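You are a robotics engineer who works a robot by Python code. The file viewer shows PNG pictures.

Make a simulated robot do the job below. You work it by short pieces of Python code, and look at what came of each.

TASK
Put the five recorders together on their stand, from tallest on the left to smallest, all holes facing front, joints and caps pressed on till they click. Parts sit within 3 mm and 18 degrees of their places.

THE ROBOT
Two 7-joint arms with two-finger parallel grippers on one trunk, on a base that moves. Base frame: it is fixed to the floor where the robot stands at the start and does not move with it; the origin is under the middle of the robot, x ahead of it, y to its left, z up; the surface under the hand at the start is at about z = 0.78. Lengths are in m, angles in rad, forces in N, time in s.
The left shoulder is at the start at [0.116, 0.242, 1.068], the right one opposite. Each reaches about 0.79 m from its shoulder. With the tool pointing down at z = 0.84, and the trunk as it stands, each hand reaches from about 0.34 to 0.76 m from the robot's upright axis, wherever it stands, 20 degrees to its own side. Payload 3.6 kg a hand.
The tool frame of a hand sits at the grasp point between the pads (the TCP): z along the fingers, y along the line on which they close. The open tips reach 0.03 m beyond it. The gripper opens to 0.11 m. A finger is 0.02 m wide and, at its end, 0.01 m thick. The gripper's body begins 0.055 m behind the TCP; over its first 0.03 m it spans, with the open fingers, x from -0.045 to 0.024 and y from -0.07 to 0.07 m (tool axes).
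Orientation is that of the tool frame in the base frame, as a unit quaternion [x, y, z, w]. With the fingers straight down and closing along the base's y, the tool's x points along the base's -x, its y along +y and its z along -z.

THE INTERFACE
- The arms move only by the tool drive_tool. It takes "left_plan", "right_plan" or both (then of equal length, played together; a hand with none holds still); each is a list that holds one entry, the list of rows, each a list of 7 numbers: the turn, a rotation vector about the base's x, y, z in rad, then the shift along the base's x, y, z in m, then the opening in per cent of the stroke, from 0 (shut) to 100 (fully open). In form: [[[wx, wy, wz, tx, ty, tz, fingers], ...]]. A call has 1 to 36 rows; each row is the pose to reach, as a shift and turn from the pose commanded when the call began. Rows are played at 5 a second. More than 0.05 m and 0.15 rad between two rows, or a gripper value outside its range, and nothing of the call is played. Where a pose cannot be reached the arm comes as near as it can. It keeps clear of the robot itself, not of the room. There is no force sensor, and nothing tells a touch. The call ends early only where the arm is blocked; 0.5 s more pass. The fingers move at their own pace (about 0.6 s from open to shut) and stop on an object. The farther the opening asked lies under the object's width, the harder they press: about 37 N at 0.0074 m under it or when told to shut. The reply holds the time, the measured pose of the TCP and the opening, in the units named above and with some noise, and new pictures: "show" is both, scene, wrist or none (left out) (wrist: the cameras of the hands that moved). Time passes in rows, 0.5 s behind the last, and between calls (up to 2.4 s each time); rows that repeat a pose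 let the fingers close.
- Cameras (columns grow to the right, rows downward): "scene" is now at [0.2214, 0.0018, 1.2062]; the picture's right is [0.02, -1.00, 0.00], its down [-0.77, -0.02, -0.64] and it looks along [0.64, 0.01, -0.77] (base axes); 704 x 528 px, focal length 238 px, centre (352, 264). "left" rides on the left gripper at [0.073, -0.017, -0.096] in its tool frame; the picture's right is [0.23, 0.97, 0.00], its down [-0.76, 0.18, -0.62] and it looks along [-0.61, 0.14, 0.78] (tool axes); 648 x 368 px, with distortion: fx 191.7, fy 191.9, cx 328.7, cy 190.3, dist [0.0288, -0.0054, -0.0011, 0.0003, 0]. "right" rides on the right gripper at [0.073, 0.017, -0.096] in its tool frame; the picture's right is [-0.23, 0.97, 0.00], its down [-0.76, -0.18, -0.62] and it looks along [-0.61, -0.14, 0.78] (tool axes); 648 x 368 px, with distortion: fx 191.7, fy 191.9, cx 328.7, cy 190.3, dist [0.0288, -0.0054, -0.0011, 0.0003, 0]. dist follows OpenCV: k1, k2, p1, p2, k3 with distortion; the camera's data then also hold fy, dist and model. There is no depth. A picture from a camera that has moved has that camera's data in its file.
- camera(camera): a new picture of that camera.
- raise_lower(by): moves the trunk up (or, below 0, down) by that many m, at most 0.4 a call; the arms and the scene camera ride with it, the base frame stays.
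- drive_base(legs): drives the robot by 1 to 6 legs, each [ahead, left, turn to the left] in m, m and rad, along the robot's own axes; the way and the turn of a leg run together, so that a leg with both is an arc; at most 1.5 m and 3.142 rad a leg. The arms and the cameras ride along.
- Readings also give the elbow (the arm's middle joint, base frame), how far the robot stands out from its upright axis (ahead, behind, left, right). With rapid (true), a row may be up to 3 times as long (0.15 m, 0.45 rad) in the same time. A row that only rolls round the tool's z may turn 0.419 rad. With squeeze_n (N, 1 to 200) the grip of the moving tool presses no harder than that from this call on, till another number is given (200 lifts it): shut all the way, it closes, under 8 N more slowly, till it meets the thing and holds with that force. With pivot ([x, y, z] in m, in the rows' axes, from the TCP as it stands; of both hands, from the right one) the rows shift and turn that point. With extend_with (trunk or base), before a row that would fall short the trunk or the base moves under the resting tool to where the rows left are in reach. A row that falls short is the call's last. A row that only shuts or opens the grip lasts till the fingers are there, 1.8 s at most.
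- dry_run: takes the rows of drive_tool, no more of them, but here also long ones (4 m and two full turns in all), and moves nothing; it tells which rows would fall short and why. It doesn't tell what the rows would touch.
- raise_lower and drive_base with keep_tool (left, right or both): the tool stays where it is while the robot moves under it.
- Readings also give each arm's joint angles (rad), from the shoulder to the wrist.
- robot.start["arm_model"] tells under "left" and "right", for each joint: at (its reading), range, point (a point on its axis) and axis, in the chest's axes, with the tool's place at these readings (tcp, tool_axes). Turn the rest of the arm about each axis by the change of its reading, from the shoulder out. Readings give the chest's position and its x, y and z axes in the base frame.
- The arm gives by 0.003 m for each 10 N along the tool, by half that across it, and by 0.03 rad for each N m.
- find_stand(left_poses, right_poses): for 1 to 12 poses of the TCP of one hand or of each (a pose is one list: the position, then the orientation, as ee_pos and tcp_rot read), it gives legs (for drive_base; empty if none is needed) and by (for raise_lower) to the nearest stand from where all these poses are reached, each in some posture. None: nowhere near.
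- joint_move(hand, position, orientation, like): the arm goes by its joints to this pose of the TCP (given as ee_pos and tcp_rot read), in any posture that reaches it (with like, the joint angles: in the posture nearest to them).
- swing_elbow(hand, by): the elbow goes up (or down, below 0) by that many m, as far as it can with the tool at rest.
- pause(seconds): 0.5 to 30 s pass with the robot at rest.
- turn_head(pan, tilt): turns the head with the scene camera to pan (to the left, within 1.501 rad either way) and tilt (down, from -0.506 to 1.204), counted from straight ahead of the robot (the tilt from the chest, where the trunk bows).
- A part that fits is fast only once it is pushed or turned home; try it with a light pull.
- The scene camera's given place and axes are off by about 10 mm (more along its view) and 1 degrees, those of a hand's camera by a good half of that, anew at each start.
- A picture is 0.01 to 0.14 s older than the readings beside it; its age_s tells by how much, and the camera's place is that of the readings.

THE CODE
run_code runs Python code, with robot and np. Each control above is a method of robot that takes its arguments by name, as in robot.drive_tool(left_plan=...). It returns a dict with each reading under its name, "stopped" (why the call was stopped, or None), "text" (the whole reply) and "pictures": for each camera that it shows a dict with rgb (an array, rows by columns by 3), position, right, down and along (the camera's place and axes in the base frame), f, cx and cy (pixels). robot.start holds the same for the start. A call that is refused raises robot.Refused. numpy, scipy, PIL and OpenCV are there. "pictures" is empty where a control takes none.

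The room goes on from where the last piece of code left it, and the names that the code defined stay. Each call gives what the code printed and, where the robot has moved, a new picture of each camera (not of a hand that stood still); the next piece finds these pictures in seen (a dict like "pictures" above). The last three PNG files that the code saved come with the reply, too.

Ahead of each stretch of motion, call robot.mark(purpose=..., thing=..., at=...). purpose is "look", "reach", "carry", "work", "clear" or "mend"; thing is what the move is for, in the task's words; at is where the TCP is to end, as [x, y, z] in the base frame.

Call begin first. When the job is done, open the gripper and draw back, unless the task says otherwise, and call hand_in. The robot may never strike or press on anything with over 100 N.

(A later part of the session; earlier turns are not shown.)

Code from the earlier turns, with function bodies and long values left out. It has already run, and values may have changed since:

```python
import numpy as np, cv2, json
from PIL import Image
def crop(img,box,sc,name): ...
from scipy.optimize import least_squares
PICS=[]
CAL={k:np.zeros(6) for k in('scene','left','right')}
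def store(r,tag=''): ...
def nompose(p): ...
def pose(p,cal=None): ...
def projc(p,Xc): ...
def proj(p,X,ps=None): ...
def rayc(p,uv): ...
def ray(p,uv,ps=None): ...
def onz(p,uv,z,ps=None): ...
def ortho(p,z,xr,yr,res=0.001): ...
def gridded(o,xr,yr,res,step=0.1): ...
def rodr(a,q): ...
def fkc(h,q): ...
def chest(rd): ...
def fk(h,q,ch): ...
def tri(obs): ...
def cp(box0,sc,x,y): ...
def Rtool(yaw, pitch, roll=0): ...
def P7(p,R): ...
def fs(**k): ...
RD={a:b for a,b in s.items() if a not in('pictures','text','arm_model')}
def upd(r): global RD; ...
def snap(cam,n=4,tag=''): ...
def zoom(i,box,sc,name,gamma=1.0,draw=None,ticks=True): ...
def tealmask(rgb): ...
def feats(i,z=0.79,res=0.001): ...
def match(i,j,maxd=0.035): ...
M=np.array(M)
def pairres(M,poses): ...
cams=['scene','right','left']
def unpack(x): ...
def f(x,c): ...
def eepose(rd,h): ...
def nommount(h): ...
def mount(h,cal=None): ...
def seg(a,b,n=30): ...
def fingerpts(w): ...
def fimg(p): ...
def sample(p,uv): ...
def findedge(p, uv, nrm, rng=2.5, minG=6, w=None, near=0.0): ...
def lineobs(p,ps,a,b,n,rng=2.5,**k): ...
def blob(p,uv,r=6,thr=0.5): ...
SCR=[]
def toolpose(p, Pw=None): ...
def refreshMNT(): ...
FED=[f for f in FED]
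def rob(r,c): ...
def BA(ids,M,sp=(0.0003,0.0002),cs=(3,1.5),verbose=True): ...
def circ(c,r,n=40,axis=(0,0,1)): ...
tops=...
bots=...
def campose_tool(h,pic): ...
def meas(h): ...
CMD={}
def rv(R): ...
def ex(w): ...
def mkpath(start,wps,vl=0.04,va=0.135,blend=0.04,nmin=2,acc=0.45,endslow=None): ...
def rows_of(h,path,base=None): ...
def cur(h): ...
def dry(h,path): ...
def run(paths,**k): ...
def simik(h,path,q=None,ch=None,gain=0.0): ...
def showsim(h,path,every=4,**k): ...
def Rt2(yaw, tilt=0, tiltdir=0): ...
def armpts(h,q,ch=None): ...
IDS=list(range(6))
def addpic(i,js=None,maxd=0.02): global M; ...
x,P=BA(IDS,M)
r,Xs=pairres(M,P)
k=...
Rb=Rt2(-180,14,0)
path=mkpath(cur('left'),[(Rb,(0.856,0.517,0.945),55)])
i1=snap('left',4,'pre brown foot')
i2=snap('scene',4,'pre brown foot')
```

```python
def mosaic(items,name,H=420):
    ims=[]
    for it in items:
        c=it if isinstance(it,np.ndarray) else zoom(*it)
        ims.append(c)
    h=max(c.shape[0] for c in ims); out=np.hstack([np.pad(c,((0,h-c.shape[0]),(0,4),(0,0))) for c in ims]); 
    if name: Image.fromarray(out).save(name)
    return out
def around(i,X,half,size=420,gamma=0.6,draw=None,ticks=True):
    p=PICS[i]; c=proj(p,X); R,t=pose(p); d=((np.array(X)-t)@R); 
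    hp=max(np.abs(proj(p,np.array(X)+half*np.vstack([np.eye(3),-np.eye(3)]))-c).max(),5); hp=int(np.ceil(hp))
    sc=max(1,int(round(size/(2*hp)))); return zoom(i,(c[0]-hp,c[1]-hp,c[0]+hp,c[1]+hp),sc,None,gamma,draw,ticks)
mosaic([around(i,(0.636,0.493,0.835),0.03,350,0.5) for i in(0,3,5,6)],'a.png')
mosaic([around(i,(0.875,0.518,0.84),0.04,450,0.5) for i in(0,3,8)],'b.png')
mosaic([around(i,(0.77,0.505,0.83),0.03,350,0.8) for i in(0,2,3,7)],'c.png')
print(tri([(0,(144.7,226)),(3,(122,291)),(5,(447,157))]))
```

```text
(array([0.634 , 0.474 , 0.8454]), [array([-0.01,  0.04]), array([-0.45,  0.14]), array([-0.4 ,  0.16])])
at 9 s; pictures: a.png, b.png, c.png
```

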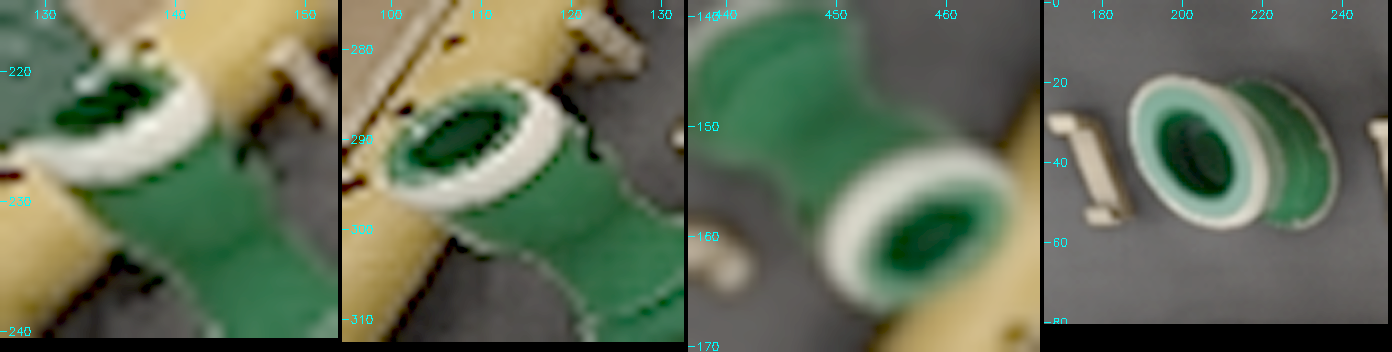

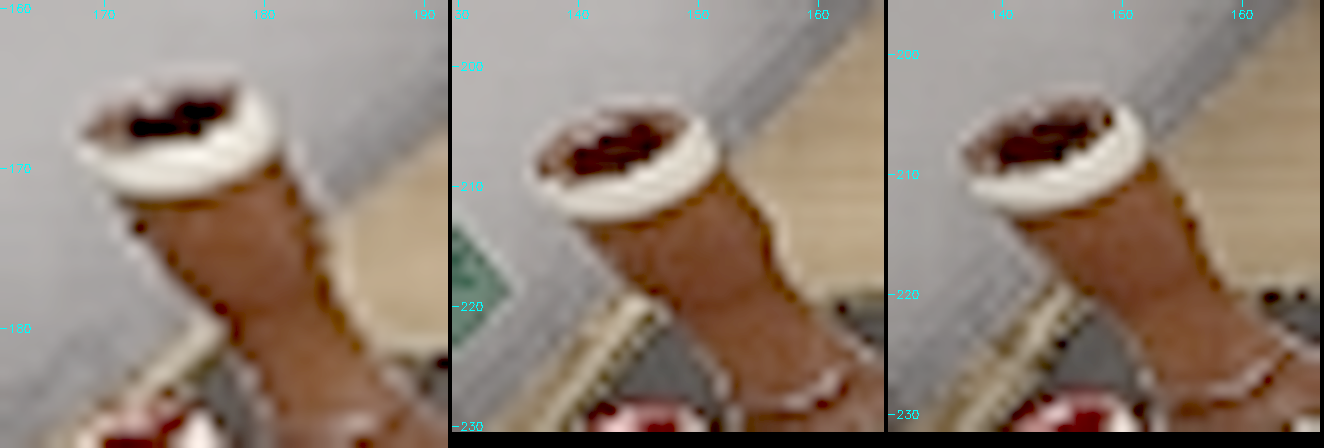

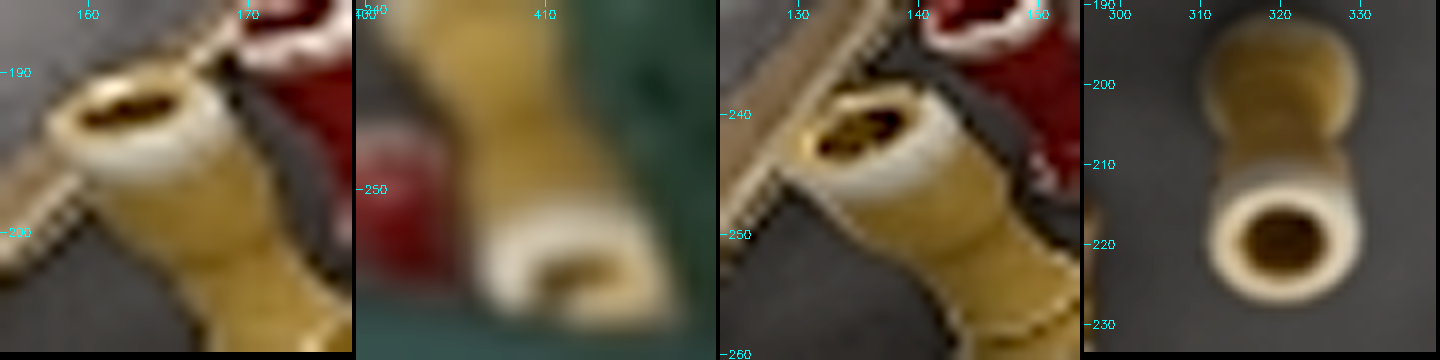

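```python
TOOL={h:meas(h) for h in('left','right')}
def snap(cam,n=4,tag=''):
    ps=[robot.camera(camera=cam)['pictures'][cam] for _ in range(n)]
    d=dict(ps[-1]); d['rgb']=np.clip(np.mean([p['rgb'].astype(np.float32) for p in ps],0)+0.5,0,255).astype(np.uint8)
    d['cam']=cam; d['tag']=tag; d['rd']=dict(RD)
    d['hc']={h:({k:v for k,v in (ps[-1] if h==cam else robot.camera(camera=h)['pictures'][h]).items() if k!='rgb'}) for h in('left','right')}
    PICS.append(d); return len(PICS)-1
def tool_at(i,h):
    p=PICS[i]
    return toolpose(p) if p['cam']==h else campose_tool(h,p['hc'][h])
def handboxes(w):
    B=[]
    for sg in(1,-1):
        B.append((np.array([-0.0105,min(sg*w/2,sg*(w/2+0.0105)),-0.06]),np.array([0.0105,max(sg*w/2,sg*(w/2+0.0105)),0.0305])))
        B.append((np.array([-0.0115,min(sg*(w/2+0.002),sg*(w/2+0.019)),-0.06]),np.array([0.0115,max(sg*(w/2+0.002),sg*(w/2+0.019)),0.003])))
    B.append((np.array([-0.026,-0.07,-0.075]),np.array([0.0245,0.07,-0.0548])))
    B.append((np.array([-0.032,-0.066,-0.125]),np.array([0.03,0.066,-0.075])))
    return B
def occluded(i,X,mg=0.001):
    p=PICS[i]; C=pose(p)[1]; occ=np.zeros(len(X),bool)
    for h in('left','right'):
        if p['cam']!=h and 'hc' not in p: continue
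        Rt,tt=tool_at(i,h); c=(C-tt)@Rt; x=(X-tt)@Rt; d=x-c; d[np.abs(d)<1e-9]=1e-9
        B=handboxes(p['rd'][h+'_width'])
        if p['cam']!=h: B=B+[(np.array([-0.05,-0.05,-0.26]),np.array([0.05,0.05,-0.12])),(np.array([0.055,-0.045,-0.135]),np.array([0.10,0.045,-0.08]))]
        for lo,hi in B:
            t1=(lo-mg-c)/d; t2=(hi+mg-c)/d; tn=np.minimum(t1,t2).max(1); tf=np.maximum(t1,t2).min(1)
            occ|=(tn<tf)&(tn<1)&(tf>0)
    return occ
def basis(a):
    a=a/np.linalg.norm(a); e1=np.cross(a,[0,1,0] if abs(a[1])<0.8 else [1,0,0]); e1/=np.linalg.norm(e1); return a,e1,np.cross(a,e1)
def f_circle(c,a,sv,r,C,mode='all',n=36,lim=0.25):
    a,e1,e2=basis(a); o=c+sv*a; d=C-o; e=d-(d@a)*a; e/=np.linalg.norm(e); f_=np.cross(a,e)
    if mode=='all': t=np.linspace(0,2*np.pi,n,endpoint=False)
    elif mode=='near': t=np.linspace(-1,1,n//2)*(np.pi/2-lim)
    else: t=np.pi+np.linspace(-1,1,n//2)*(np.pi/2-lim)
    return o+r*(np.cos(t)[:,None]*e+np.sin(t)[:,None]*f_), -np.sin(t)[:,None]*e+np.cos(t)[:,None]*f_
def f_sil(c,a,s0,r0,s1,r1,C,n=10,sides=(1,-1)):
    a=a/np.linalg.norm(a); ss=np.linspace(s0,s1,n); rr=np.linspace(r0,r1,n); m=(r1-r0)/(s1-s0); o=c+ss[:,None]*a; d=C-o; h=d@a; e=d-h[:,None]*a; rho=np.linalg.norm(e,axis=1); e/=rho[:,None]; f_=np.cross(a,e)
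    cs=np.clip((rr+m*h)/rho,-1,1); sn=np.sqrt(1-cs*cs); X=[];T=[]
    for sg in sides:
        u=cs[:,None]*e+sg*sn[:,None]*f_; X.append(o+rr[:,None]*u); T.append(sg*(a+m*u))
    return np.vstack(X),np.vstack(T)
def fit(par,feats_,rngs=(3,2,1.5),sig=0.35,show=None,minG=5,verbose=True,extra=None):
    """par: name->(value,prior sd); feats_: list of (pic, fn(v,C,pic)->(X,T), opts)"""
    names=[k for k in par if par[k][1]>0]; v0={k:par[k][0] for k in par}; sd=np.array([par[k][1] for k in names]); x=np.zeros(len(names))
    PS={i:pose(PICS[i]) for i,_,_ in feats_}
    def V(x): v=dict(v0); v.update({k:v0[k]+a*b for k,a,b in zip(names,x,sd)}); return v
    for rg in rngs:
        v=V(x); obs=[]
        for i,fn,op in feats_:
            p=PICS[i]; X,T=fn(v,PS[i][1],i); uv=proj(p,X,PS[i]); d=proj(p,X+1e-5*T,PS[i])-uv; d/=np.linalg.norm(d,axis=1,keepdims=True); nr=np.stack([-d[:,1],d[:,0]],1)
            off,g,st=findedge(p,uv,nr,rg*op.get('rs',1),minG=op.get('minG',minG),w=op.get('w'),near=0.7); g&=~occluded(i,X,op.get('mg',0.001)); g&=((X-PS[i][1])@PS[i][0])[:,2]>0.02
            if 'keep' in op: g&=op['keep'](X,uv)
            sp=np.median(np.linalg.norm(np.diff(uv,axis=0),axis=1))
            obs.append((g,(uv+off[:,None]*nr)[g],nr[g],op.get('wt',1)*np.sqrt(min(1,sp/2.0))*np.minimum(1,st[g]/15)**0.5))
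        def res(x,raw=False):
            v=V(x); out=[]
            for (i,fn,op),(g,q,nr,w) in zip(feats_,obs):
                X,_=fn(v,PS[i][1],i); r=((proj(PICS[i],X[g],PS[i])-q)*nr).sum(1); out.append(r if raw else w*rob(r/sig,max(1.0,rg*0.8)))
            return out if raw else np.concatenate(out+[x]+([extra(v)] if extra else []))
        sol=least_squares(res,x,max_nfev=25,diff_step=None); x=sol.x
    v=V(x); cov=np.linalg.inv(sol.jac.T@sol.jac); s_=np.sqrt(np.diag(cov))*sd; rr=res(x,True)
    if verbose:
        print(' '.join('%s=%.4f(%.1f)'%(k,v[k],1000*b) for k,b in zip(names,s_)))
        by={}
        for (i,_,_),r in zip(feats_,rr): by.setdefault(i,[]).append(r)
        print(' res',{i:(len(np.concatenate(r)),round(float(np.median(np.abs(np.concatenate(r)))),2) if len(np.concatenate(r)) else None) for i,r in by.items()})
    if show:
        ims=[]
        for i in dict.fromkeys(f[0] for f in feats_):
            mp=np.vstack([proj(PICS[i],fn(v,PS[i][1],i)[0],PS[i])[o[0]] for (j,fn,_),o in zip(feats_,obs) if j==i])
            if len(mp)==0: continue
            lo=mp.min(0)-7; hi=mp.max(0)+8; sc=int(np.clip(min(show[1]/(hi-lo)[0],700/(hi-lo)[1]),1,14))
            ims.append(zoom(i,(*lo,*hi),sc,None,0.65,[(mp,(255,0,255))]))
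        mosaic(ims,show[0])
    return v
Z=np.array([0,0,1.])
def foot_feats(pics,cf=lambda v,i:(np.array([v['x'],v['y'],v['z']]),Z),base=True):
    F=[]
    for i in pics:
        F.append((i,lambda v,C,i:f_circle(*cf(v,i),0,v['ri'],C),{}))
        F.append((i,lambda v,C,i:f_circle(*cf(v,i),-0.001,v['ro'],C,'far'),{}))
        if base: F.append((i,lambda v,C,i:f_circle(*cf(v,i),-v['h']+0.001,v['rb'],C,'near',lim=0.5),{}))
    return F
print(tri(tops['brown']+[(7,(329.3,144.3))]))
X=tri(tops['brown']+[(7,(329.3,144.3))])[0]
vb=fit(dict(x=(X[0],0.005),y=(X[1],0.005),z=(X[2],0.005),ri=(0.0085,0.002),ro=(0.0155,0.002),rb=(0.019,0.002),h=(X[2]-0.786,0.004)),foot_feats([7,8,0]),show=('a.png',420))
```

```text
(array([0.8711, 0.5142, 0.864 ]), [array([-0.23, -0.34]), array([0.08, 0.32]), array([ 0.18, -0.02])])
x=0.8705(0.1) y=0.5143(0.1) z=0.8640(0.2) ri=0.0088(0.1) ro=0.0150(0.1) rb=0.0188(0.2) h=0.0736(0.5)
 res {7: (72, 0.07), 8: (72, 0.42), 0: (70, 0.27)}
at 9 s; pictures: a.png
```

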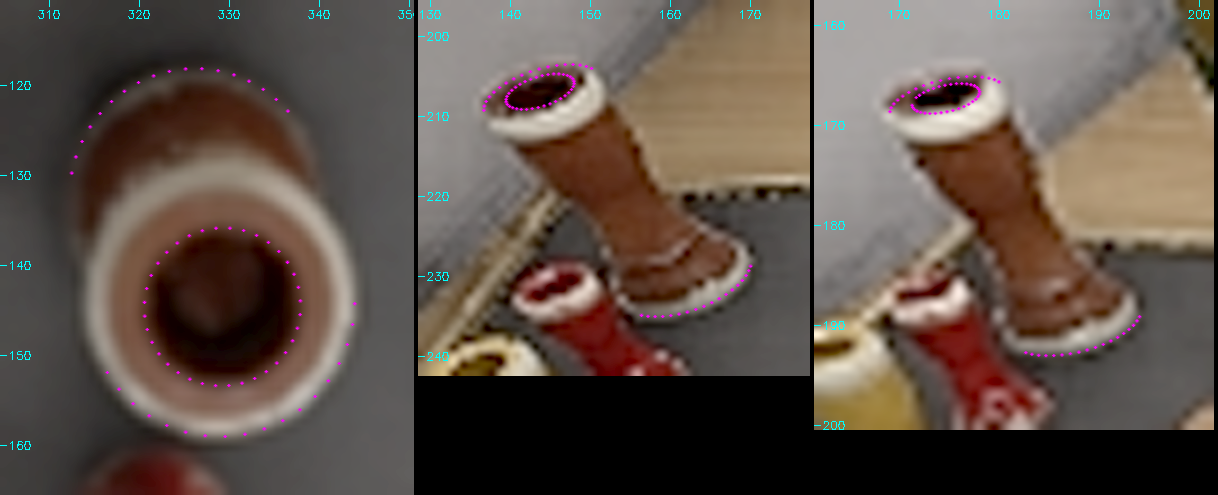

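```python
def hole(p,uv,r=3.2):
    uv=np.array(uv,float); G0=fimg(p).max(2) if True else None
    for _ in range(4):
        x0,y0=np.round(uv).astype(int); n=int(np.ceil(r))+1; ys,xs=np.mgrid[y0-n:y0+n+1,x0-n:x0+n+1]
        if ys.min()<0 or xs.min()<0 or ys.max()>=G0.shape[0] or xs.max()>=G0.shape[1]: return None,0
        d=np.hypot(xs-uv[0],ys-uv[1]); m=d<=r; G=G0[ys,xs]; hi=np.percentile(G[m],75); lo=G[d<=r*0.7].min()
        w=np.clip((hi-G)/(hi-lo+1e-6)-0.35,0,1)*m
        if w.sum()<1e-6: return None,0
        uv=np.array([(w*xs).sum(),(w*ys).sum()])/w.sum()
    return uv,(hi-lo)/hi
C3=lambda L:[(3,cp((35,195),6,*a)) for a in L]; C5=lambda L:[(5,cp((315,70),6,*a)) if a else None for a in L]; C6=lambda L:[(6,cp((165,10),7,*a)) if a else None for a in L]
HT={'brown':zip(C3([(842,395),(817,449),(789,505),(752,580),(719,643),(685,713)]),C5([None,None,(576,584),(609,510),(638,444),(671,370)]),C6([(980,647),(849,651),(716,654),(550,658),(418,661),(273,663)])),
'green':zip(C3([(1186,413),(1173,461),(1159,510),(1138,576),(1125,631),(1106,691)]),C5([(219,623),(230,573),(241,519),(256,448),(270,387),(286,318)]),C6([(943,1178),(854,1184),(766,1189),None,None,None])),
'red':zip(C3([(913,709),(929,671),(944,634),(962,591),(976,558),(989,523)]),C5([(470,342),(457,385),(444,425),(427,470),(415,505),(403,540)]),C6([(404,962),(474,958),(543,953),(624,948),(688,944),(753,940)])),
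'yellow':zip(C3([(433,508),(401,553),(368,602),(321,665),(287,718),(246,775)]),C5([(880,640),(909,597),(941,551),(980,490),(1013,439),(1051,383)])),
'blue':zip([(6,cp((310,50),9,*a)) for a in[(803,472),(801,573),(800,666),(799,771),(798,849),(797,923)]],[(7,cp((170,20),4,*a)) for a in[(935,559),(982,561),(1030,562),(1086,564),(1129,566),(1175,567)]])}
TRK={}
for k,v in HT.items():
    for n,tr in enumerate(v):
        ob=[]
        for a in tr:
            if a:
                uv,c=hole(PICS[a[0]],a[1],2.0 if PICS[a[0]]['cam']=='scene' else 2.8)
                ob.append((a[0],uv if uv is not None and np.linalg.norm(uv-a[1])<0.7 else np.array(a[1])))
        TRK[k,n]=ob
for k in('brown','red','yellow','green','blue'):
    TRK['top',k]=[(i,np.array(u)) for i,u in tops[k]]
TRK['top','brown'].append((7,np.array((329.3,144.4)))); TRK['top','red'].append((7,np.array(cp((295,110),11,302,765)))); TRK['top','yellow'].append((7,np.array(cp((295,110),11,286,1210)))); TRK['top','blue'].append((7,np.array(cp((400,200),16,522,575))))
print(addpic(7))
def Mall():
    L=[]
    for ob in TRK.values():
        for a in range(len(ob)):
            for b in range(a): L+=[(ob[a][0],ob[b][0],*ob[a][1],*ob[b][1])]*2
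    return np.vstack([M,L])
print(refreshMNT()); x,P=BA(IDS,Mall())
print(x[27:].reshape(-1,6)*1000)
for k,ob in TRK.items():
    X,r=tri(ob); print(k,X,np.abs(r).max())
```

```text
53
(array([ 0.0727, -0.0169, -0.0949]), array([0.0013, 0.001 , 0.0002]), 6)
res 0.15825128704980793 0.13287210766524993 0.13201867768510436
[[ 0.0193  0.0051 -0.0016  0.0091  0.0016  0.0003]
 [-0.0057 -0.0155 -0.0007  0.0066  0.0036  0.002 ]
 [-0.0041 -0.0055  0.0035 -0.0008 -0.0057 -0.0049]]
geo [ 0.0233 -0.0632  0.0249  0.0455  0.0304  0.01    0.0554  0.0235 -0.0551]
sd [[0.001  0.0005 0.0004 0.0003 0.0004 0.0004]
 [0.0012 0.0007 0.0005 0.0001 0.0003 0.0004]
 [0.001  0.0004 0.0005 0.0001 0.0003 0.0004]]
maxpert [0.0002 0.0003 0.0004 0.0004 0.0005 0.0002]
[[-0.2473  0.1535 -0.0825 -0.0724 -0.3979 -0.1195]
 [ 0.0913 -0.0628 -0.0449  0.0689  0.0412 -0.0215]
 [ 0.0578  0.298   0.4233 -0.4426  0.3655 -0.0101]
 [ 0.2108 -0.2069  0.0812  0.1412  0.373   0.1186]
 [-0.1704  0.0964  0.1527  0.0123 -0.1203 -0.1799]
 [-0.2331 -0.1787 -0.4161  0.1517 -0.4812  0.0931]
 [-0.1411 -0.0223 -0.0185  0.0062 -0.1158  0.1561]
 [ 0.0386 -0.0201 -0.0366  0.0145  0.1019 -0.0116]]
('brown', 0) [0.7223 0.4226 0.8205] 0.05
('brown', 1) [0.6977 0.424  0.8203] 0.06
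('brown', 2) [0.6734 0.4259 0.8207] 0.56
('brown', 3) [0.6434 0.4278 0.8203] 0.52
('brown', 4) [0.6204 0.4293 0.82  ] 0.56
('brown', 5) [0.5958 0.4308 0.8198] 0.6
('green', 0) [0.6962 0.3022 0.8188] 0.4
('green', 1) [0.6748 0.3038 0.8187] 0.57
('green', 2) [0.6533 0.3049 0.8183] 0.56
('green', 3) [0.63   0.3082 0.8137] 0.16
('green', 4) [0.6099 0.3098 0.8119] 0.29
('green', 5) [0.587  0.3107 0.8135] 0.31
('red', 0) [0.5918 0.3692 0.812 ] 0.36
('red', 1) [0.606  0.3687 0.8116] 0.45
('red', 2) [0.6198 0.3678 0.811 ] 0.58
('red', 3) [0.6368 0.3671 0.8092] 0.42
('red', 4) [0.6499 0.3656 0.8102] 0.4
('red', 5) [0.6641 0.3649 0.8096] 0.34
('yellow', 0) [0.6951 0.5468 0.8157] 0.1
('yellow', 1) [0.6777 0.5497 0.8137] 0.19
('yellow', 2) [0.6593 0.5523 0.8126] 0.21
('yellow', 3) [0.6345 0.5512 0.815 ] 0.05
('yellow', 4) [0.6171 0.5538 0.8129] 0.03
('yellow', 5) [0.5977 0.554  0.8143] 0.03
('blue', 0) [0.8609 0.4056 0.8084] 0.13
('blue', 1) [0.8635 0.3894 0.8083] 0.13
('blue', 2) [0.8664 0.3733 0.8087] 0.06
('blue', 3) [0.8696 0.3533 0.8077] 0.15
('blue', 4) [0.8719 0.3379 0.8078] 0.01
('blue', 5) [0.8746 0.3218 0.8077] 0.15
('top', 'brown') [0.871  0.5141 0.8634] 0.31
('top', 'red') [0.8204 0.5107 0.8324] 0.3
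('top', 'yellow') [0.7686 0.5028 0.8455] 0.29
('top', 'green') [0.6359 0.4931 0.8516] 0.46
('top', 'blue') [0.7672 0.3352 0.838 ] 0.53
at 9 s; pictures: none, as the robot has not moved
```

```python
for a,b in((0,2),(3,5),(0,1),(3,4)):
    Ra,ta=nompose(PICS[a]); Rb_,tb=nompose(PICS[b]); print(a,b,Ra.T@(tb-ta),rv(Ra.T@Rb_))
for i in(0,3,8): print(i,nompose(PICS[i])[1],PICS[i]['along'],PICS[i]['right'])
print(PICS[4]['position'],PICS[8]['hc']['right']['position'])
for i in(1,2,4,5,6,7):
    p=PICS[i];h=p['cam']; Rt,tt=toolpose(p); Re,te=eepose(p['rd'],h); pf,Rf,_=fk(h,p['rd'][h+'_joint angles'],chest(p['rd']))
    print(i,h,'ee-cam',np.round((te-tt)*1000,1),np.round(rv(Re@Rt.T)*1000,1),'fk-cam',np.round((pf-tt)*1000,1))
```

```text
0 2 [-0.1482 -0.0667  0.1033] [-0.1964  0.0268  2.9716]
3 5 [-0.1509 -0.0671  0.103 ] [-0.1973  0.0296  2.9712]
0 1 [ 0.1975 -0.0601  0.1483] [-0.2341 -0.0278 -2.9383]
3 4 [ 0.1972 -0.0607  0.1485] [-0.2311 -0.0298 -2.9373]
0 [0.2214 0.0018 1.2062] [ 0.6383  0.0133 -0.7696] [ 0.0208 -0.9998  0.    ]
3 [0.3305 0.1143 1.2061] [ 0.63   -0.1018 -0.7699] [-0.1591 -0.9873  0.0003]
8 [0.3293 0.1139 1.2071] [ 0.6303 -0.1016 -0.7697] [-0.1591 -0.9873  0.    ]
Traceback (most recent call last):
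  File "code25", line 5, in <module>
    print(PICS[4]['position'],PICS[8]['hc']['right']['position'])
                              ~~~~~~~^^^^^^
KeyError: 'hc'
at 9 s; pictures: none, as the robot has not moved
```

```python
for i in(1,2,4,5,6,7):
    p=PICS[i];h=p['cam']; Rt,tt=toolpose(p); Re,te=eepose(p['rd'],h); pf,Rf,_=fk(h,p['rd'][h+'_joint angles'],chest(p['rd']))
    print(i,h,'ee-cam',np.round((te-tt)*1000,1),np.round(rv(Re@Rt.T)*1000,1),'fk-cam',np.round((pf-tt)*1000,1),np.round(rv(Rf@Rt.T)*1000,1))
HANDPIC={(0,'left'):2,(0,'right'):1,(3,'left'):5,(3,'right'):4}
def BA(ids,M,sp=(0.0015,0.001),cs=(3,1.5),verbose=True):
    n=len(ids); idx={i:k for k,i in enumerate(ids)}
    g0=np.array([0.024,-0.063,0.025,0.0455,0.03,0.01,0.055,0.024,-0.055]); gs=np.array([0.002,0.005,0.005,0.005,0.0005,0.0004,0.0003,0.0004,0.0004])
    pri=np.r_[[0.012]*3,[0.008]*3,[0.007]*3,[0.004]*3,[0.007]*3,[0.004]*3,gs,np.tile([sp[0]]*3+[sp[1]]*3,n)]
    def un(x):
        P={}
        for i in ids:
            R,t=pose(PICS[i],x[6*cams.index(PICS[i]['cam']):][:6]); e=x[27+6*idx[i]:33+6*idx[i]]
            P[i]=(ex(e[:3])@R,t+e[3:])
        return P
    def parts(x):
        P=un(x); g=g0+x[18:27]; r1=pairres(M,P)[0]; r2=[];r3=[]; MT={h:mount(h,x[6*cams.index(h):][:6]) for h in('left','right')}
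        for i,h,k,uv in SCR:
            X=np.array([g[0],[-g[3],-g[2],g[2],g[3]][k],g[1]])
            if PICS[i]['cam']=='scene':
                Rc,tc=P[HANDPIC[i,h]]; Rt=Rc@MT[h][0].T; r2.append(proj(PICS[i],Rt@(X-MT[h][1])+tc,P[i])-uv)
            else: r2.append(proj(PICS[i],X,MT[h])-uv)
        for i,kind,X,uv,nr in FED:
            h=PICS[i]['cam']; X=X.copy(); w=PICS[i]['rd'][h+'_width']
            if kind=='pad': X[:,0]=-g[5]
            if kind=='tip': X[:,2]=g[4]
            if kind!='body': X[:,1]=X[:,1]+np.sign(X[:,1])*(g[6]-0.055)
            if kind=='body': X[:,0]=g[7]; X[:,2]=g[8]
            r3.append(((proj(PICS[i],X,MT[h])-uv)*nr).sum(1))
        return r1,np.concatenate(r2),np.concatenate(r3)
    def f(x,c):
        r1,r2,r3=parts(x); return np.r_[rob(r1/0.3,c),rob(r2/0.4,c),rob(r3/0.6,c*0.5),x/pri]
    x=np.zeros(len(pri)); x[:18]=np.r_[CAL['scene'],CAL['right'],CAL['left']]
    for c in cs: sol=least_squares(f,x,args=(c,),x_scale=pri,max_nfev=12); x=sol.x
    r1,r2,r3=parts(x)
    if verbose:
        print('res',np.median(np.abs(r1)),np.median(np.abs(r2)),np.median(np.abs(r3))); print(x[:18].reshape(3,6)); print('geo',g0+x[18:27])
        print('sd',np.sqrt(np.diag(np.linalg.inv(sol.jac.T@sol.jac)))[:18].reshape(3,6))
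    for k,c in enumerate(cams): CAL[c]=x[6*k:6*k+6].copy()
    P=un(x)
    for i in ids: PICS[i]['fix']=P[i]
    return x,P
x,P=BA(IDS,Mall())
print(np.round(x[27:].reshape(-1,6)*1000,1)); print(mount('left')[1],mount('right')[1])
r,Xs=pairres(M,P); k=np.abs(r)<0.5
print(np.histogram(Xs[k,2],bins=np.arange(0.765,0.81,0.002))[0])
for k,ob in TRK.items():
    if k[0]=='top' or k[1] in(0,5): X,r=tri(ob); print(k,X,np.abs(r).max())
```

```text
1 right ee-cam [0.1 0.5 0.8] [ 2.5  0.2 -1.2] fk-cam [-0.7 -0.1  1.7] [ 1.2  0.4 -1.9]
2 left ee-cam [-0.2  1.7  0.5] [0.9 1.4 0.2] fk-cam [-1.3  0.9  2.2] [ 0.8  1.  -0.6]
4 right ee-cam [-0.5  0.3  0.2] [0.4 0.9 0.8] fk-cam [-1.1  0.4 -1.5] [-2.   0.8 -0.3]
5 left ee-cam [ 0.6 -1.6  0.7] [ 1.  -1.1 -0. ] fk-cam [-0.6 -0.8 -0.6] [-1.2 -0.1  0.4]
6 left ee-cam [ 0.3 -2.2  0.5] [-0.2 -1.5 -0.3] fk-cam [-1.1 -0.1  1.2] [-0.5  1.7 -1.2]
7 left ee-cam [2.  0.5 1.2] [ 0.8  1.8 -0.1] fk-cam [0.  2.4 2.4] [ 0.7 -0.   1.9]
res 0.14459352751658797 0.09438524770719425 0.13806642433725325
[[ 0.0179  0.0061 -0.0002  0.0081  0.0012 -0.0001]
 [-0.0036 -0.0159  0.0007  0.0066  0.0036  0.0011]
 [-0.0038 -0.006   0.0049 -0.0006 -0.0059 -0.0059]]
geo [ 0.0237 -0.0637  0.0251  0.0457  0.0303  0.0096  0.0557  0.0235 -0.0552]
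sd [[0.0019 0.0014 0.0014 0.0009 0.001  0.001 ]
 [0.0019 0.001  0.0009 0.0001 0.0003 0.0005]
 [0.0017 0.0009 0.0009 0.0001 0.0003 0.0005]]
[[-0.3 -0.3 -0.  -0.2 -0.2 -0.1]
 [ 0.5 -0.   0.5  0.2  0.7 -0.2]
 [-0.4  0.7  0.7 -0.2  1.   0.3]
 [ 0.2 -0.  -0.   0.2  0.1  0.1]
 [-0.9  0.5  1.   0.   0.4 -0.5]
 [ 0.4 -0.6 -0.6 -0.2 -1.4  0.1]
 [-0.6  0.2  0.1 -0.1 -0.7  0.4]
 [ 0.3 -0.2 -1.   0.3  0.1 -0.1]]
[ 0.0806 -0.0194 -0.0964] [ 0.0678  0.0226 -0.0969]
[  1   5   3   5   8  17  57  57  45  34  15  17  26  37  21  16  15  24 303  59  32  51]
('brown', 0) [0.7222 0.4227 0.8213] 0.04
('brown', 5) [0.5957 0.4307 0.8204] 0.17
('green', 0) [0.6958 0.3017 0.8193] 0.12
('green', 5) [0.5847 0.3091 0.8181] 0.13
('red', 0) [0.5916 0.369  0.8127] 0.15
('red', 5) [0.6639 0.3645 0.8101] 0.11
('yellow', 0) [0.6933 0.5441 0.8188] 0.14
('yellow', 5) [0.5964 0.5511 0.8177] 0.31
('blue', 0) [0.8615 0.4053 0.8081] 0.03
('blue', 5) [0.8751 0.3211 0.8074] 0.06
('top', 'brown') [0.8717 0.5143 0.863 ] 0.29
('top', 'red') [0.8211 0.511  0.8321] 0.11
('top', 'yellow') [0.769  0.503  0.8453] 0.26
('top', 'green') [0.636  0.493  0.8519] 0.64
('top', 'blue') [0.7671 0.3351 0.8381] 0.39
at 9 s; pictures: none, as the robot has not moved
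```

```python
def truetool(i):
    p=PICS[i]; Rc,tc=pose(p); Rm,tm=mount(p['cam']); Rt=Rc@Rm.T; return Rt,tc-Rt@tm
OFF={h:(np.eye(3),np.zeros(3)) for h in('left','right')}
def setoff(i):
    h=PICS[i]['cam']; Rt,tt=truetool(i); OFF[h]=(Rt@CMD[h][0].T,tt-CMD[h][1]); print('off',h,np.round(OFF[h][1]*1000,1),np.round(rv(OFF[h][0])*1000,1))
def C_(h,R,p,o): return (OFF[h][0].T@R,np.array(p,float)-OFF[h][1],o)
def pct(w): return w/0.11*100
setoff(7)
FOOT={'brown':fit(dict(x=(0.8715,0.005),y=(0.5143,0.005),z=(0.863,0.005),ri=(0.0085,0.002),ro=(0.0155,0.002),rb=(0.019,0.002),h=(0.073,0.004)),foot_feats([7,3,0]))}
v=FOOT['brown']; Rb=Rt2(-180,14,0)
g=np.array([v['x'],v['y'],v['z']-0.003])-0.019*Rb[:,2]
path=mkpath(cur('left'),[C_('left',Rb,g,pct(0.044))],vl=0.03,endslow=0.25)
path+=[(path[-1][0],path[-1][1],0)]
print(len(path),dry('left',path))
robot.mark(purpose='reach',thing='brown foot joint',at=[float(a) for a in g])
run({'left':path})
i1=snap('left',4,'grip brown foot'); i2=snap('scene',4,'grip brown foot'); print(i1,i2)
mosaic([zoom(i1,(250,100,410,260),5,None,0.6),around(i2,g,0.06,600)],'a.png');
```

```text
off left [-1.5 -2.1  0.4] [-0.4  1.8 -0.8]
x=0.8712(0.1) y=0.5145(0.1) z=0.8629(0.2) ri=0.0088(0.1) ro=0.0151(0.1) rb=0.0191(0.2) h=0.0732(0.4)
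 res {7: (72, 0.08), 3: (71, 0.21), 0: (71, 0.17)}
7 every row is in reach
left at [0.8666 0.5154 0.8795] err mm [-1.5 -1.2  1.5] mrad [-1.8  6.1 -0.5] w 0.0296 q [1.475, 0.714, -0.637, 0.843, 1.511, -1.965, -2.424] elb [0.5358, 0.513, 1.0021] t 11.2
9 10
at 11 s; pictures: scene, left, a.png
```

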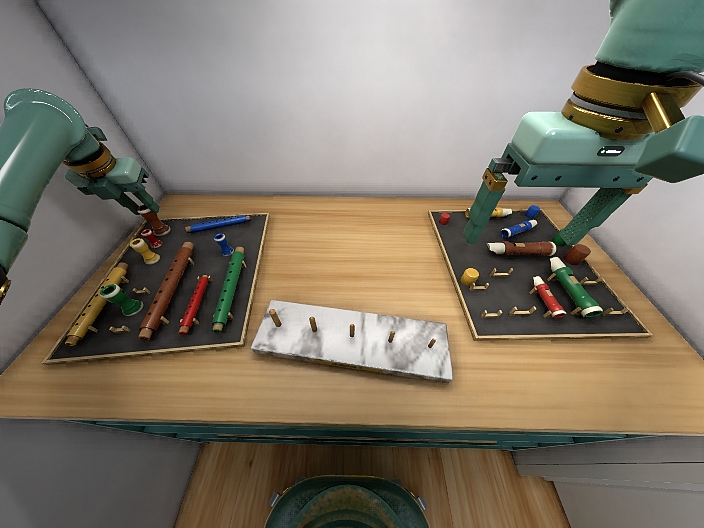

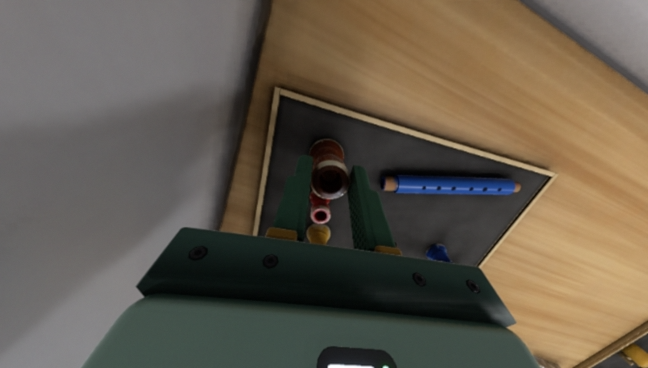

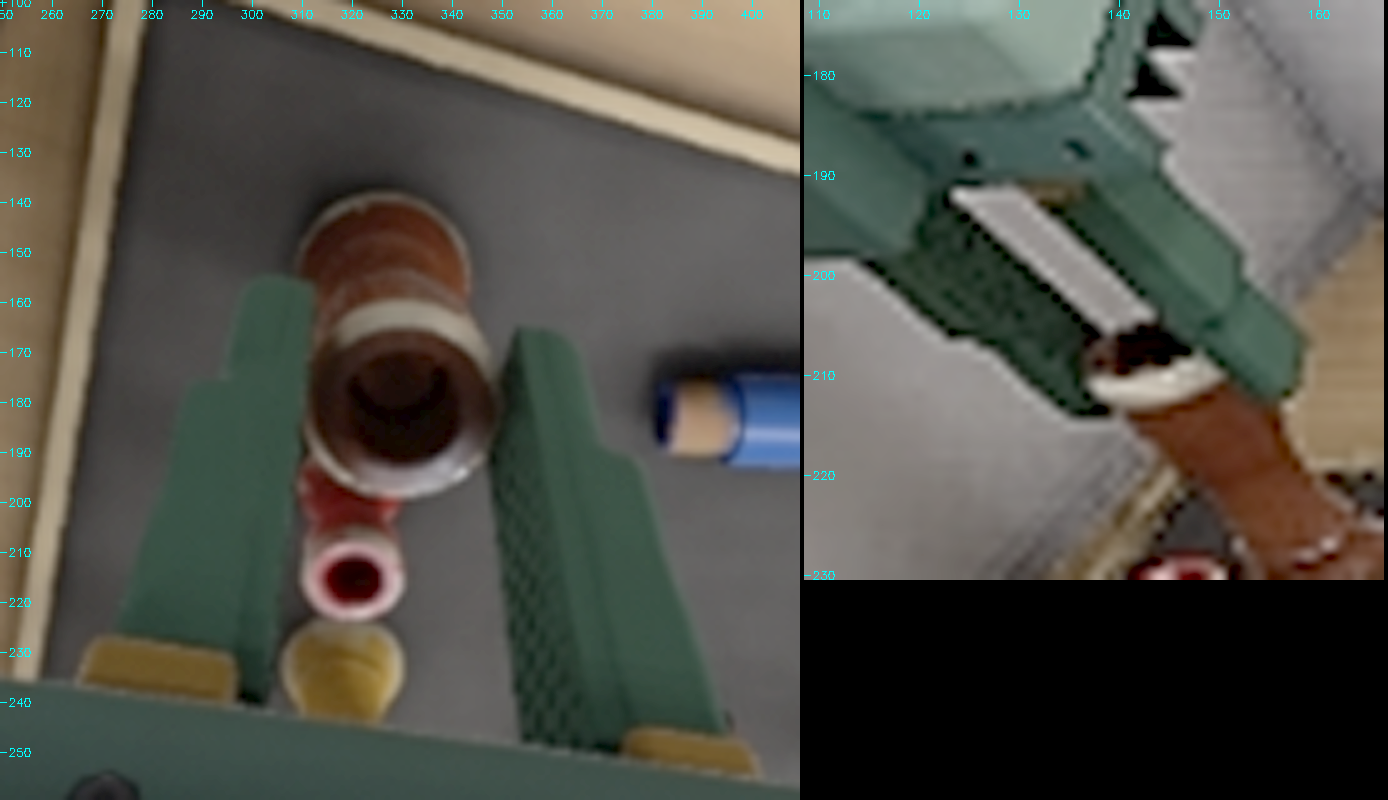

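```python
def fit(par,feats_,rngs=(3,2,1.5),sig=0.35,show=None,minG=5,verbose=True,extra=None,free=(),keep=False,fsd=(0.0015,0.001)):
    par=dict(par)
    for i in free:
        for k in range(6): par['_%d_%d'%(i,k)]=(0.,fsd[k//3]*(0.35 if 'fix' in PICS[i] else 1))
    names=[k for k in par if par[k][1]>0]; v0={k:par[k][0] for k in par}; sd=np.array([par[k][1] for k in names]); x=np.zeros(len(names))
    PS0={i:pose(PICS[i]) for i in set([f[0] for f in feats_])|set(free)}
    def V(x):
        v=dict(v0); v.update({k:v0[k]+a*b for k,a,b in zip(names,x,sd)}); PS=dict(PS0)
        for i in free:
            e=np.array([v['_%d_%d'%(i,k)] for k in range(6)]); PS[i]=(ex(e[:3])@PS0[i][0],PS0[i][1]+e[3:])
        v['PS']=PS; return v
    for rg in rngs:
        v=V(x); obs=[]; PS=v['PS']
        for i,fn,op in feats_:
            p=PICS[i]; X,T=fn(v,PS[i][1],i); uv=proj(p,X,PS[i]); d=proj(p,X+1e-5*T,PS[i])-uv; d/=np.linalg.norm(d,axis=1,keepdims=True); nr=np.stack([-d[:,1],d[:,0]],1)
            uv=np.clip(uv,-1e4,1e4)
            off,g,st=findedge(p,uv,nr,rg*op.get('rs',1),minG=op.get('minG',minG),w=op.get('w'),near=0.7); g&=~occluded(i,X,op.get('mg',0.001)); Xc=(X-PS[i][1])@PS[i][0]; g&=(Xc[:,2]>0.02)&(np.hypot(Xc[:,0],Xc[:,1])<2.2*Xc[:,2])
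            if 'keep' in op: g&=op['keep'](X,uv)
            sp=np.median(np.linalg.norm(np.diff(uv,axis=0),axis=1))
            obs.append((g,(uv+off[:,None]*nr)[g],nr[g],op.get('wt',1)*np.sqrt(min(1,sp/2.0))*np.minimum(1,st[g]/15)**0.5))
        def res(x,raw=False):
            v=V(x); out=[]; PS=v['PS']
            for (i,fn,op),(g,q,nr,w) in zip(feats_,obs):
                if not g.any(): out.append(np.zeros(0)); continue
                X,_=fn(v,PS[i][1],i); r=((proj(PICS[i],X[g],PS[i])-q)*nr).sum(1); out.append(r if raw else w*rob(r/sig,max(1.0,rg*0.8)))
            return out if raw else np.concatenate(out+[x]+([extra(v)] if extra else []))
        sol=least_squares(res,x,max_nfev=12); x=sol.x
    v=V(x); PS=v['PS']; cov=np.linalg.inv(sol.jac.T@sol.jac); s_=np.sqrt(np.diag(cov))*sd; rr=res(x,True); v['sd']=dict(zip(names,s_))
    if keep:
        for i in free: PICS[i]['fix']=PS[i]
    if verbose:
        print(' '.join('%s=%.4f(%.1f)'%(k,v[k],1000*b) for k,b in zip(names,s_) if k[0]!='_'))
        by={}
        for (i,_,_),r in zip(feats_,rr): by.setdefault(i,[]).append(r)
        print(' res',{i:(len(np.concatenate(r)),round(float(np.median(np.abs(np.concatenate(r)))),2) if len(np.concatenate(r)) else None) for i,r in by.items()})
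        if free: print(' pert',{i:[round(v['_%d_%d'%(i,k)]*1000,1) for k in range(6)] for i in free})
    if show:
        ims=[]
        for i in (show[2] if len(show)>2 else dict.fromkeys(f[0] for f in feats_)):
            mp=np.vstack([proj(PICS[i],fn(v,PS[i][1],i)[0],PS[i])[o[0]] for (j,fn,op),o in zip(feats_,obs) if j==i and not op.get('hide')]+[np.zeros((0,2))])
            if len(mp)==0: continue
            lo=mp.min(0)-7; hi=mp.max(0)+8; sc=int(np.clip(min(show[1]/(hi-lo)[0],750/(hi-lo)[1]),1,14))
            ims.append(zoom(i,(*lo,*hi),sc,None,0.65,[(mp,(255,0,255))]))
        mosaic(ims,show[0])
    return v
def f_line(a,b,n=20): return np.linspace(a,b,n),np.tile(np.array(b)-a,(n,1))
COL=['brown','green','yellow','blue','red']
def sframe(v): 
    w=np.array([np.cos(v['syaw']),np.sin(v['syaw']),0]); return np.array([v['sx'],v['sy'],v['sz']]),w,np.cross(Z,w)
def pegxy(v,k): c,w,l=sframe(v); return c+l*(2-k)*v['sp']+w*v['so']
def scorner(v,a,b): c,w,l=sframe(v); return c+a*w*v['sW']/2+b*l*v['sL']/2
def stand_feats(i,pegs=range(5),hide=False):
    F=[]; op={'hide':hide}
    for (a0,b0,a1,b1) in((1,-.93,1,.93),(-1,-.93,-1,.93),(-.85,1,.85,1),(-.85,-1,.85,-1)):
        F.append((i,lambda v,C,i,q=(a0,b0,a1,b1):f_line(scorner(v,q[0],q[1]),scorner(v,q[2],q[3]),36 if a0==a1 else 12),dict(op,minG=8)))
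    for k in pegs:
        F.append((i,lambda v,C,i,k=k:f_sil(pegxy(v,k),Z,0.002,v['pr%d'%k],v['ph%d'%k]-0.006,v['pr%d'%k],C,6),op))
        F.append((i,lambda v,C,i,k=k:f_circle(pegxy(v,k),Z,0,v['pr%d'%k],C,'near',10,0.5),op))
    return F
cs_=[onz(PICS[3],cp((245,290),6,*a),0.802) for a in((158,60),(1210,202),(1249,540),(36,348))]; print(np.array(cs_))
c=np.mean(cs_,0); l=(cs_[0]+cs_[3]-cs_[1]-cs_[2])/2; w=(cs_[0]+cs_[1]-cs_[2]-cs_[3])/2
pg=np.array([onz(PICS[3],cp((245,290),6,*a),0.802) for a in((203,208),(419,242),(644,274),(877,306),(1113,338))]); print(pg)
par=dict(sx=(c[0],0.004),sy=(c[1],0.004),sz=(0.802,0.003),syaw=(np.arctan2(l[1],l[0])-np.pi/2,0.02),sL=(np.linalg.norm(l),0.004),sW=(np.linalg.norm(w),0.004),sp=(np.linalg.norm(pg[0]-pg[4])/4,0.002),so=(0,0.003))
for k in range(5): par['pr%d'%k]=(0.0048-0.0004*k,0.001); par['ph%d'%k]=(0.04-0.004*k,0)
ST=fit(par,sum([stand_feats(i) for i in(0,1,2,3,4,5)],[]),show=('a.png',700,[3,5]),free=(0,1,2,3,4,5))
print([pegxy(ST,k) for k in range(5)],np.degrees(ST['syaw']))
for k,a in enumerate([(163,130),(403,172),(645,213),(887,256),(1135,302)]):
    t,d=ray(PICS[3],cp((245,290),6,*a)); q=pegxy(ST,k); s_=((q-t)[:2]@d[:2])/(d[:2]@d[:2]); print(k,t+s_*d)
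```

```text
[[ 0.6028  0.2205  0.802 ]
 [ 0.4993 -0.1006  0.802 ]
 [ 0.4065 -0.0703  0.802 ]
 [ 0.5105  0.2495  0.802 ]]
[[ 0.5468  0.2041  0.802 ]
 [ 0.5252  0.1398  0.802 ]
 [ 0.5044  0.0748  0.802 ]
 [ 0.4838  0.0093  0.802 ]
 [ 0.4637 -0.0552  0.802 ]]
sx=0.5043(0.2) sy=0.0749(0.2) sz=0.8022(0.4) syaw=-0.3116(0.4) sL=0.3374(0.4) sW=0.0986(0.2) sp=0.0681(0.1) so=0.0004(0.1) pr0=0.0050(0.1) pr1=0.0046(0.1) pr2=0.0040(0.1) pr3=0.0036(0.1) pr4=0.0030(0.1)
 res {0: (132, 0.1), 1: (128, 0.1), 2: (130, 0.09), 3: (133, 0.12), 4: (88, 0.14), 5: (123, 0.09)}
 pert {0: [np.float64(0.1), np.float64(0.1), np.float64(-0.2), np.float64(-0.0), np.float64(-0.0), np.float64(-0.1)], 1: [np.float64(-0.1), np.float64(0.0), np.float64(0.3), np.float64(0.1), np.float64(0.0), np.float64(-0.1)], 2: [np.float64(0.1), np.float64(-0.0), np.float64(-0.1), np.float64(0.1), np.float64(-0.1), np.float64(-0.1)], 3: [np.float64(0.0), np.float64(0.1), np.float64(-0.2), np.float64(-0.2), np.float64(-0.0), np.float64(0.1)], 4: [np.float64(0.1), np.float64(-0.1), np.float64(0.2), np.float64(0.1), np.float64(0.0), np.float64(0.0)], 5: [np.float64(-0.1), np.float64(-0.1), np.float64(-0.2), np.float64(-0.0), np.float64(0.0), np.float64(0.3)]}
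[array([0.5464, 0.2044, 0.8022]), array([0.5255, 0.1396, 0.8022]), array([0.5047, 0.0748, 0.8022]), array([0.4838, 0.01  , 0.8022]), array([ 0.4629, -0.0548,  0.8022])] -17.853047957986195
0 [0.5465 0.2043 0.8502]
1 [0.5256 0.1393 0.8451]
2 [0.5046 0.0747 0.8411]
3 [0.4843 0.0108 0.8352]
4 [ 0.4635 -0.0544  0.8283]
at 11 s; pictures: a.png
```

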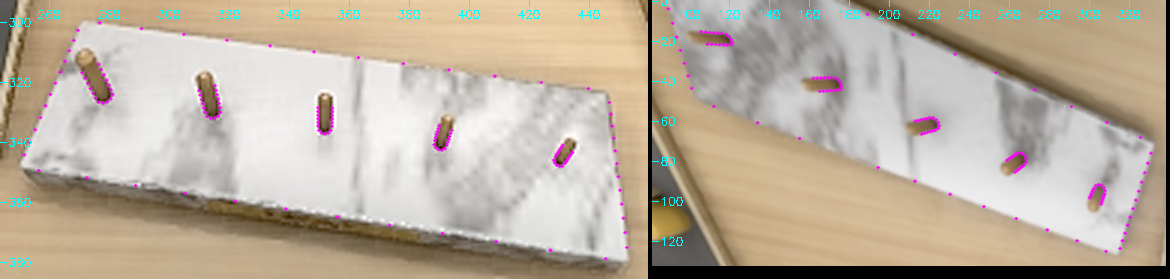

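```python
for k in range(5): ST['ph%d'%k]=[0.049,0.044,0.040,0.034,0.027][k]
PEG={c:pegxy(ST,k) for k,c in enumerate(COL)}; FRONT=np.degrees(ST['syaw'])+180; SYAW=np.degrees(ST['syaw'])
Rz=lambda d: ex(np.array([0,0,np.radians(d)]))
v=FOOT['brown']; Rg,pg_=Rb,g
inh=Rg.T@(np.array([v['x'],v['y'],v['z']])-pg_)
R1=Rz(42)@Rg; top=PEG['brown']+Z*(0.049+0.014+v['h']); p1=top-R1@inh
path=mkpath(cur('left'),[C_('left',Rg,pg_+[-0.005,-0.005,0.10],0),C_('left',Rz(38)@Rg,p1+[0.03,0.03,0.025],0),C_('left',R1,p1,0)],blend=0.05)
print(len(path),dry('left',path)); showsim('left',path,5)
robot.mark(purpose='carry',thing='brown foot joint',at=[float(a) for a in p1-Z*0.063])
run({'left':path})
i1=snap('left',4,'hover brown foot'); i2=snap('scene',4,'hover brown foot'); i3=snap('right',4,'hover brown foot'); print(i1,i2,i3)
mosaic([around(i1,top-Z*0.04,0.05,700),around(i2,top-Z*0.05,0.06,700)],'a.png');
```

```text
16 every row is in reach
0 [ 1.49  0.71 -0.64  0.84  1.51 -1.98 -2.42] elbow [0.539 0.514 1.006] u 0.603 err 0.0000
5 [ 1.53  0.86 -0.75  1.46  2.06 -2.5  -1.45] elbow [0.519 0.552 1.022] u 0.636 err 0.0001
10 [ 1.85  0.87 -1.26  2.05  2.43 -2.47 -0.39] elbow [0.526 0.548 1.079] u 0.634 err 0.0000
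15 [ 2.03  0.55 -1.51  2.22  2.49 -2.27  0.26] elbow [0.565 0.457 1.123] u 0.551 err 0.0001
left at [0.5438 0.2018 0.9572] err mm [-0.7 -1.7  3.8] mrad [ 1.8  2.6 -3.2] w 0.0296 q [2.08, 0.55, -1.538, 2.224, 2.494, -2.231, 0.229] elb [0.5642, 0.4568, 1.1338] t 14.9
11 12 13
at 15 s; pictures: scene, left, a.png
```

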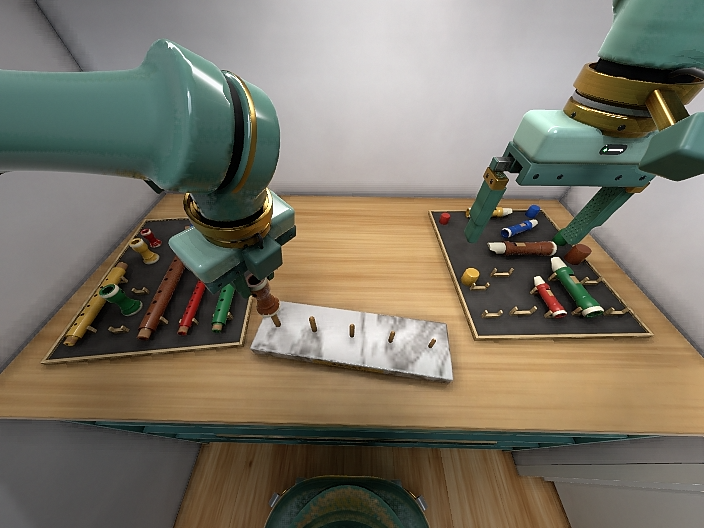

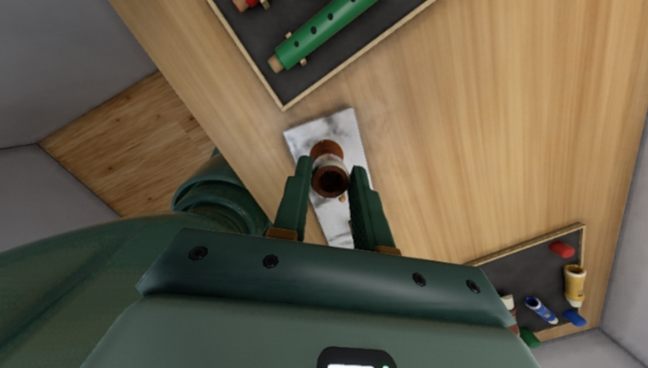

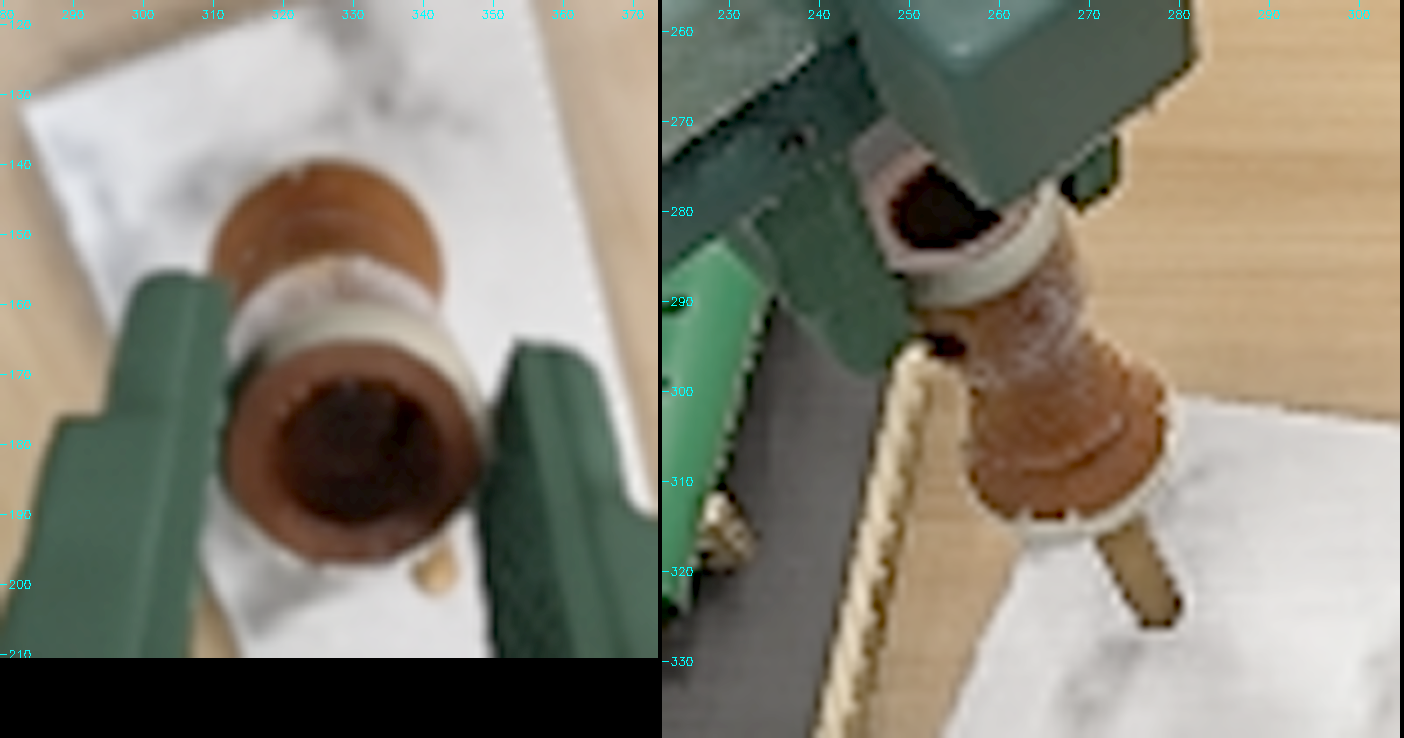

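```python
STP={k:(v_,0) for k,v_ in ST.items() if isinstance(v_,float) and k[0]!='_'}
def axp(v,pre=''):
    a=np.array([v[pre+'ax'],v[pre+'ay'],1.0]); return np.array([v[pre+'x'],v[pre+'y'],v[pre+'z']]),a/np.linalg.norm(a)
def foot_feats2(i,cf=lambda v,i:axp(v)):
    F=[(i,lambda v,C,i:f_circle(*cf(v,i),0,v['ri'],C),{}),
       (i,lambda v,C,i:f_circle(*cf(v,i),0,v['rt'],C,'near',lim=0.3),{'rs':0.6}),
       (i,lambda v,C,i:f_circle(*cf(v,i),-v['hr'],v['rr'],C,'near',lim=0.3),{'rs':0.6}),
       (i,lambda v,C,i:f_circle(*cf(v,i),-v['h']+0.003,v['rb2'],C,'near',lim=0.3),{'rs':0.6,'w':(0.2,0.5,0.8)})]
    return F
def azim_on(i,uv,c,a,r,ps=None):
    t,d=ray(PICS[i],uv,ps); o=t-c; dp=d-(d@a)*a; op=o-(o@a)*a; A=dp@dp;B=2*dp@op;Cc=op@op-r*r; D=B*B-4*A*Cc
    s_=(-B-np.sqrt(max(D,0)))/(2*A); X=t+s_*d-c; return X,X@a,D>0
Rt,tt=toolpose(PICS[11]); c0=tt+Rt@inh
par=dict(STP); par.update(x=(c0[0],0.003),y=(c0[1],0.003),z=(c0[2],0.003),ax=(0,0.02),ay=(0,0.02),ri=(0.0088,0.0002),rt=(0.0135,0.001),hr=(0.006,0.002),rr=(0.015,0.0005),h=(0.0732,0.0005),rb2=(0.018,0.001))
F=foot_feats2(11)+foot_feats2(12)+stand_feats(11,[1,2],True)+stand_feats(12,[0,1,2,3,4],True)
v=fit(par,F,free=(11,12),show=('a.png',650),keep=True)
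c,a=axp(v); print('top-peg',c-PEG['brown'],'bottom-peg',c-a*v['h']-PEG['brown'])
uv,cn=hole(PICS[12],(254,295),2.5); print(uv,cn)
for r in(0.0135,0.0145):
    X,s_,ok=azim_on(12,uv,c,a,r); print(r,np.degrees(np.arctan2(X[1],X[0])),s_,ok)
setoff(11); Rt,tt=truetool(11); print('inhand',Rt.T@(c-tt),inh,Rt.T@a,Rg.T@Z)
```

```text
x=0.5459(0.2) y=0.2045(0.2) z=0.9400(0.4) ax=0.0003(2.6) ay=-0.0074(2.7) ri=0.0088(0.1) rt=0.0128(0.1) hr=0.0058(0.5) rr=0.0149(0.2) h=0.0729(0.4) rb2=0.0175(0.2)
 res {11: (97, 0.14), 12: (198, 0.12)}
 pert {11: [np.float64(-0.3), np.float64(-0.2), np.float64(0.4), np.float64(-0.6), np.float64(0.9), np.float64(0.8)], 12: [np.float64(0.4), np.float64(0.6), np.float64(-0.8), np.float64(0.1), np.float64(-0.1), np.float64(0.5)]}
top-peg [-0.0005  0.0001  0.1378] bottom-peg [-0.0005  0.0006  0.0648]
[254.0018 294.8556] 0.9
0.0135 154.77666968931456 -0.019854052416311378 True
0.0145 159.51469601603998 -0.017969071854425457 True
off left [-1.3 -0.9  4.6] [ 1.4  2.4 -2.8]
inhand [-0.0012  0.0004  0.0183] [0.0007 0.     0.0161] [ 0.2381  0.0039 -0.9712] [ 0.2419  0.     -0.9703]
at 15 s; pictures: a.png
```

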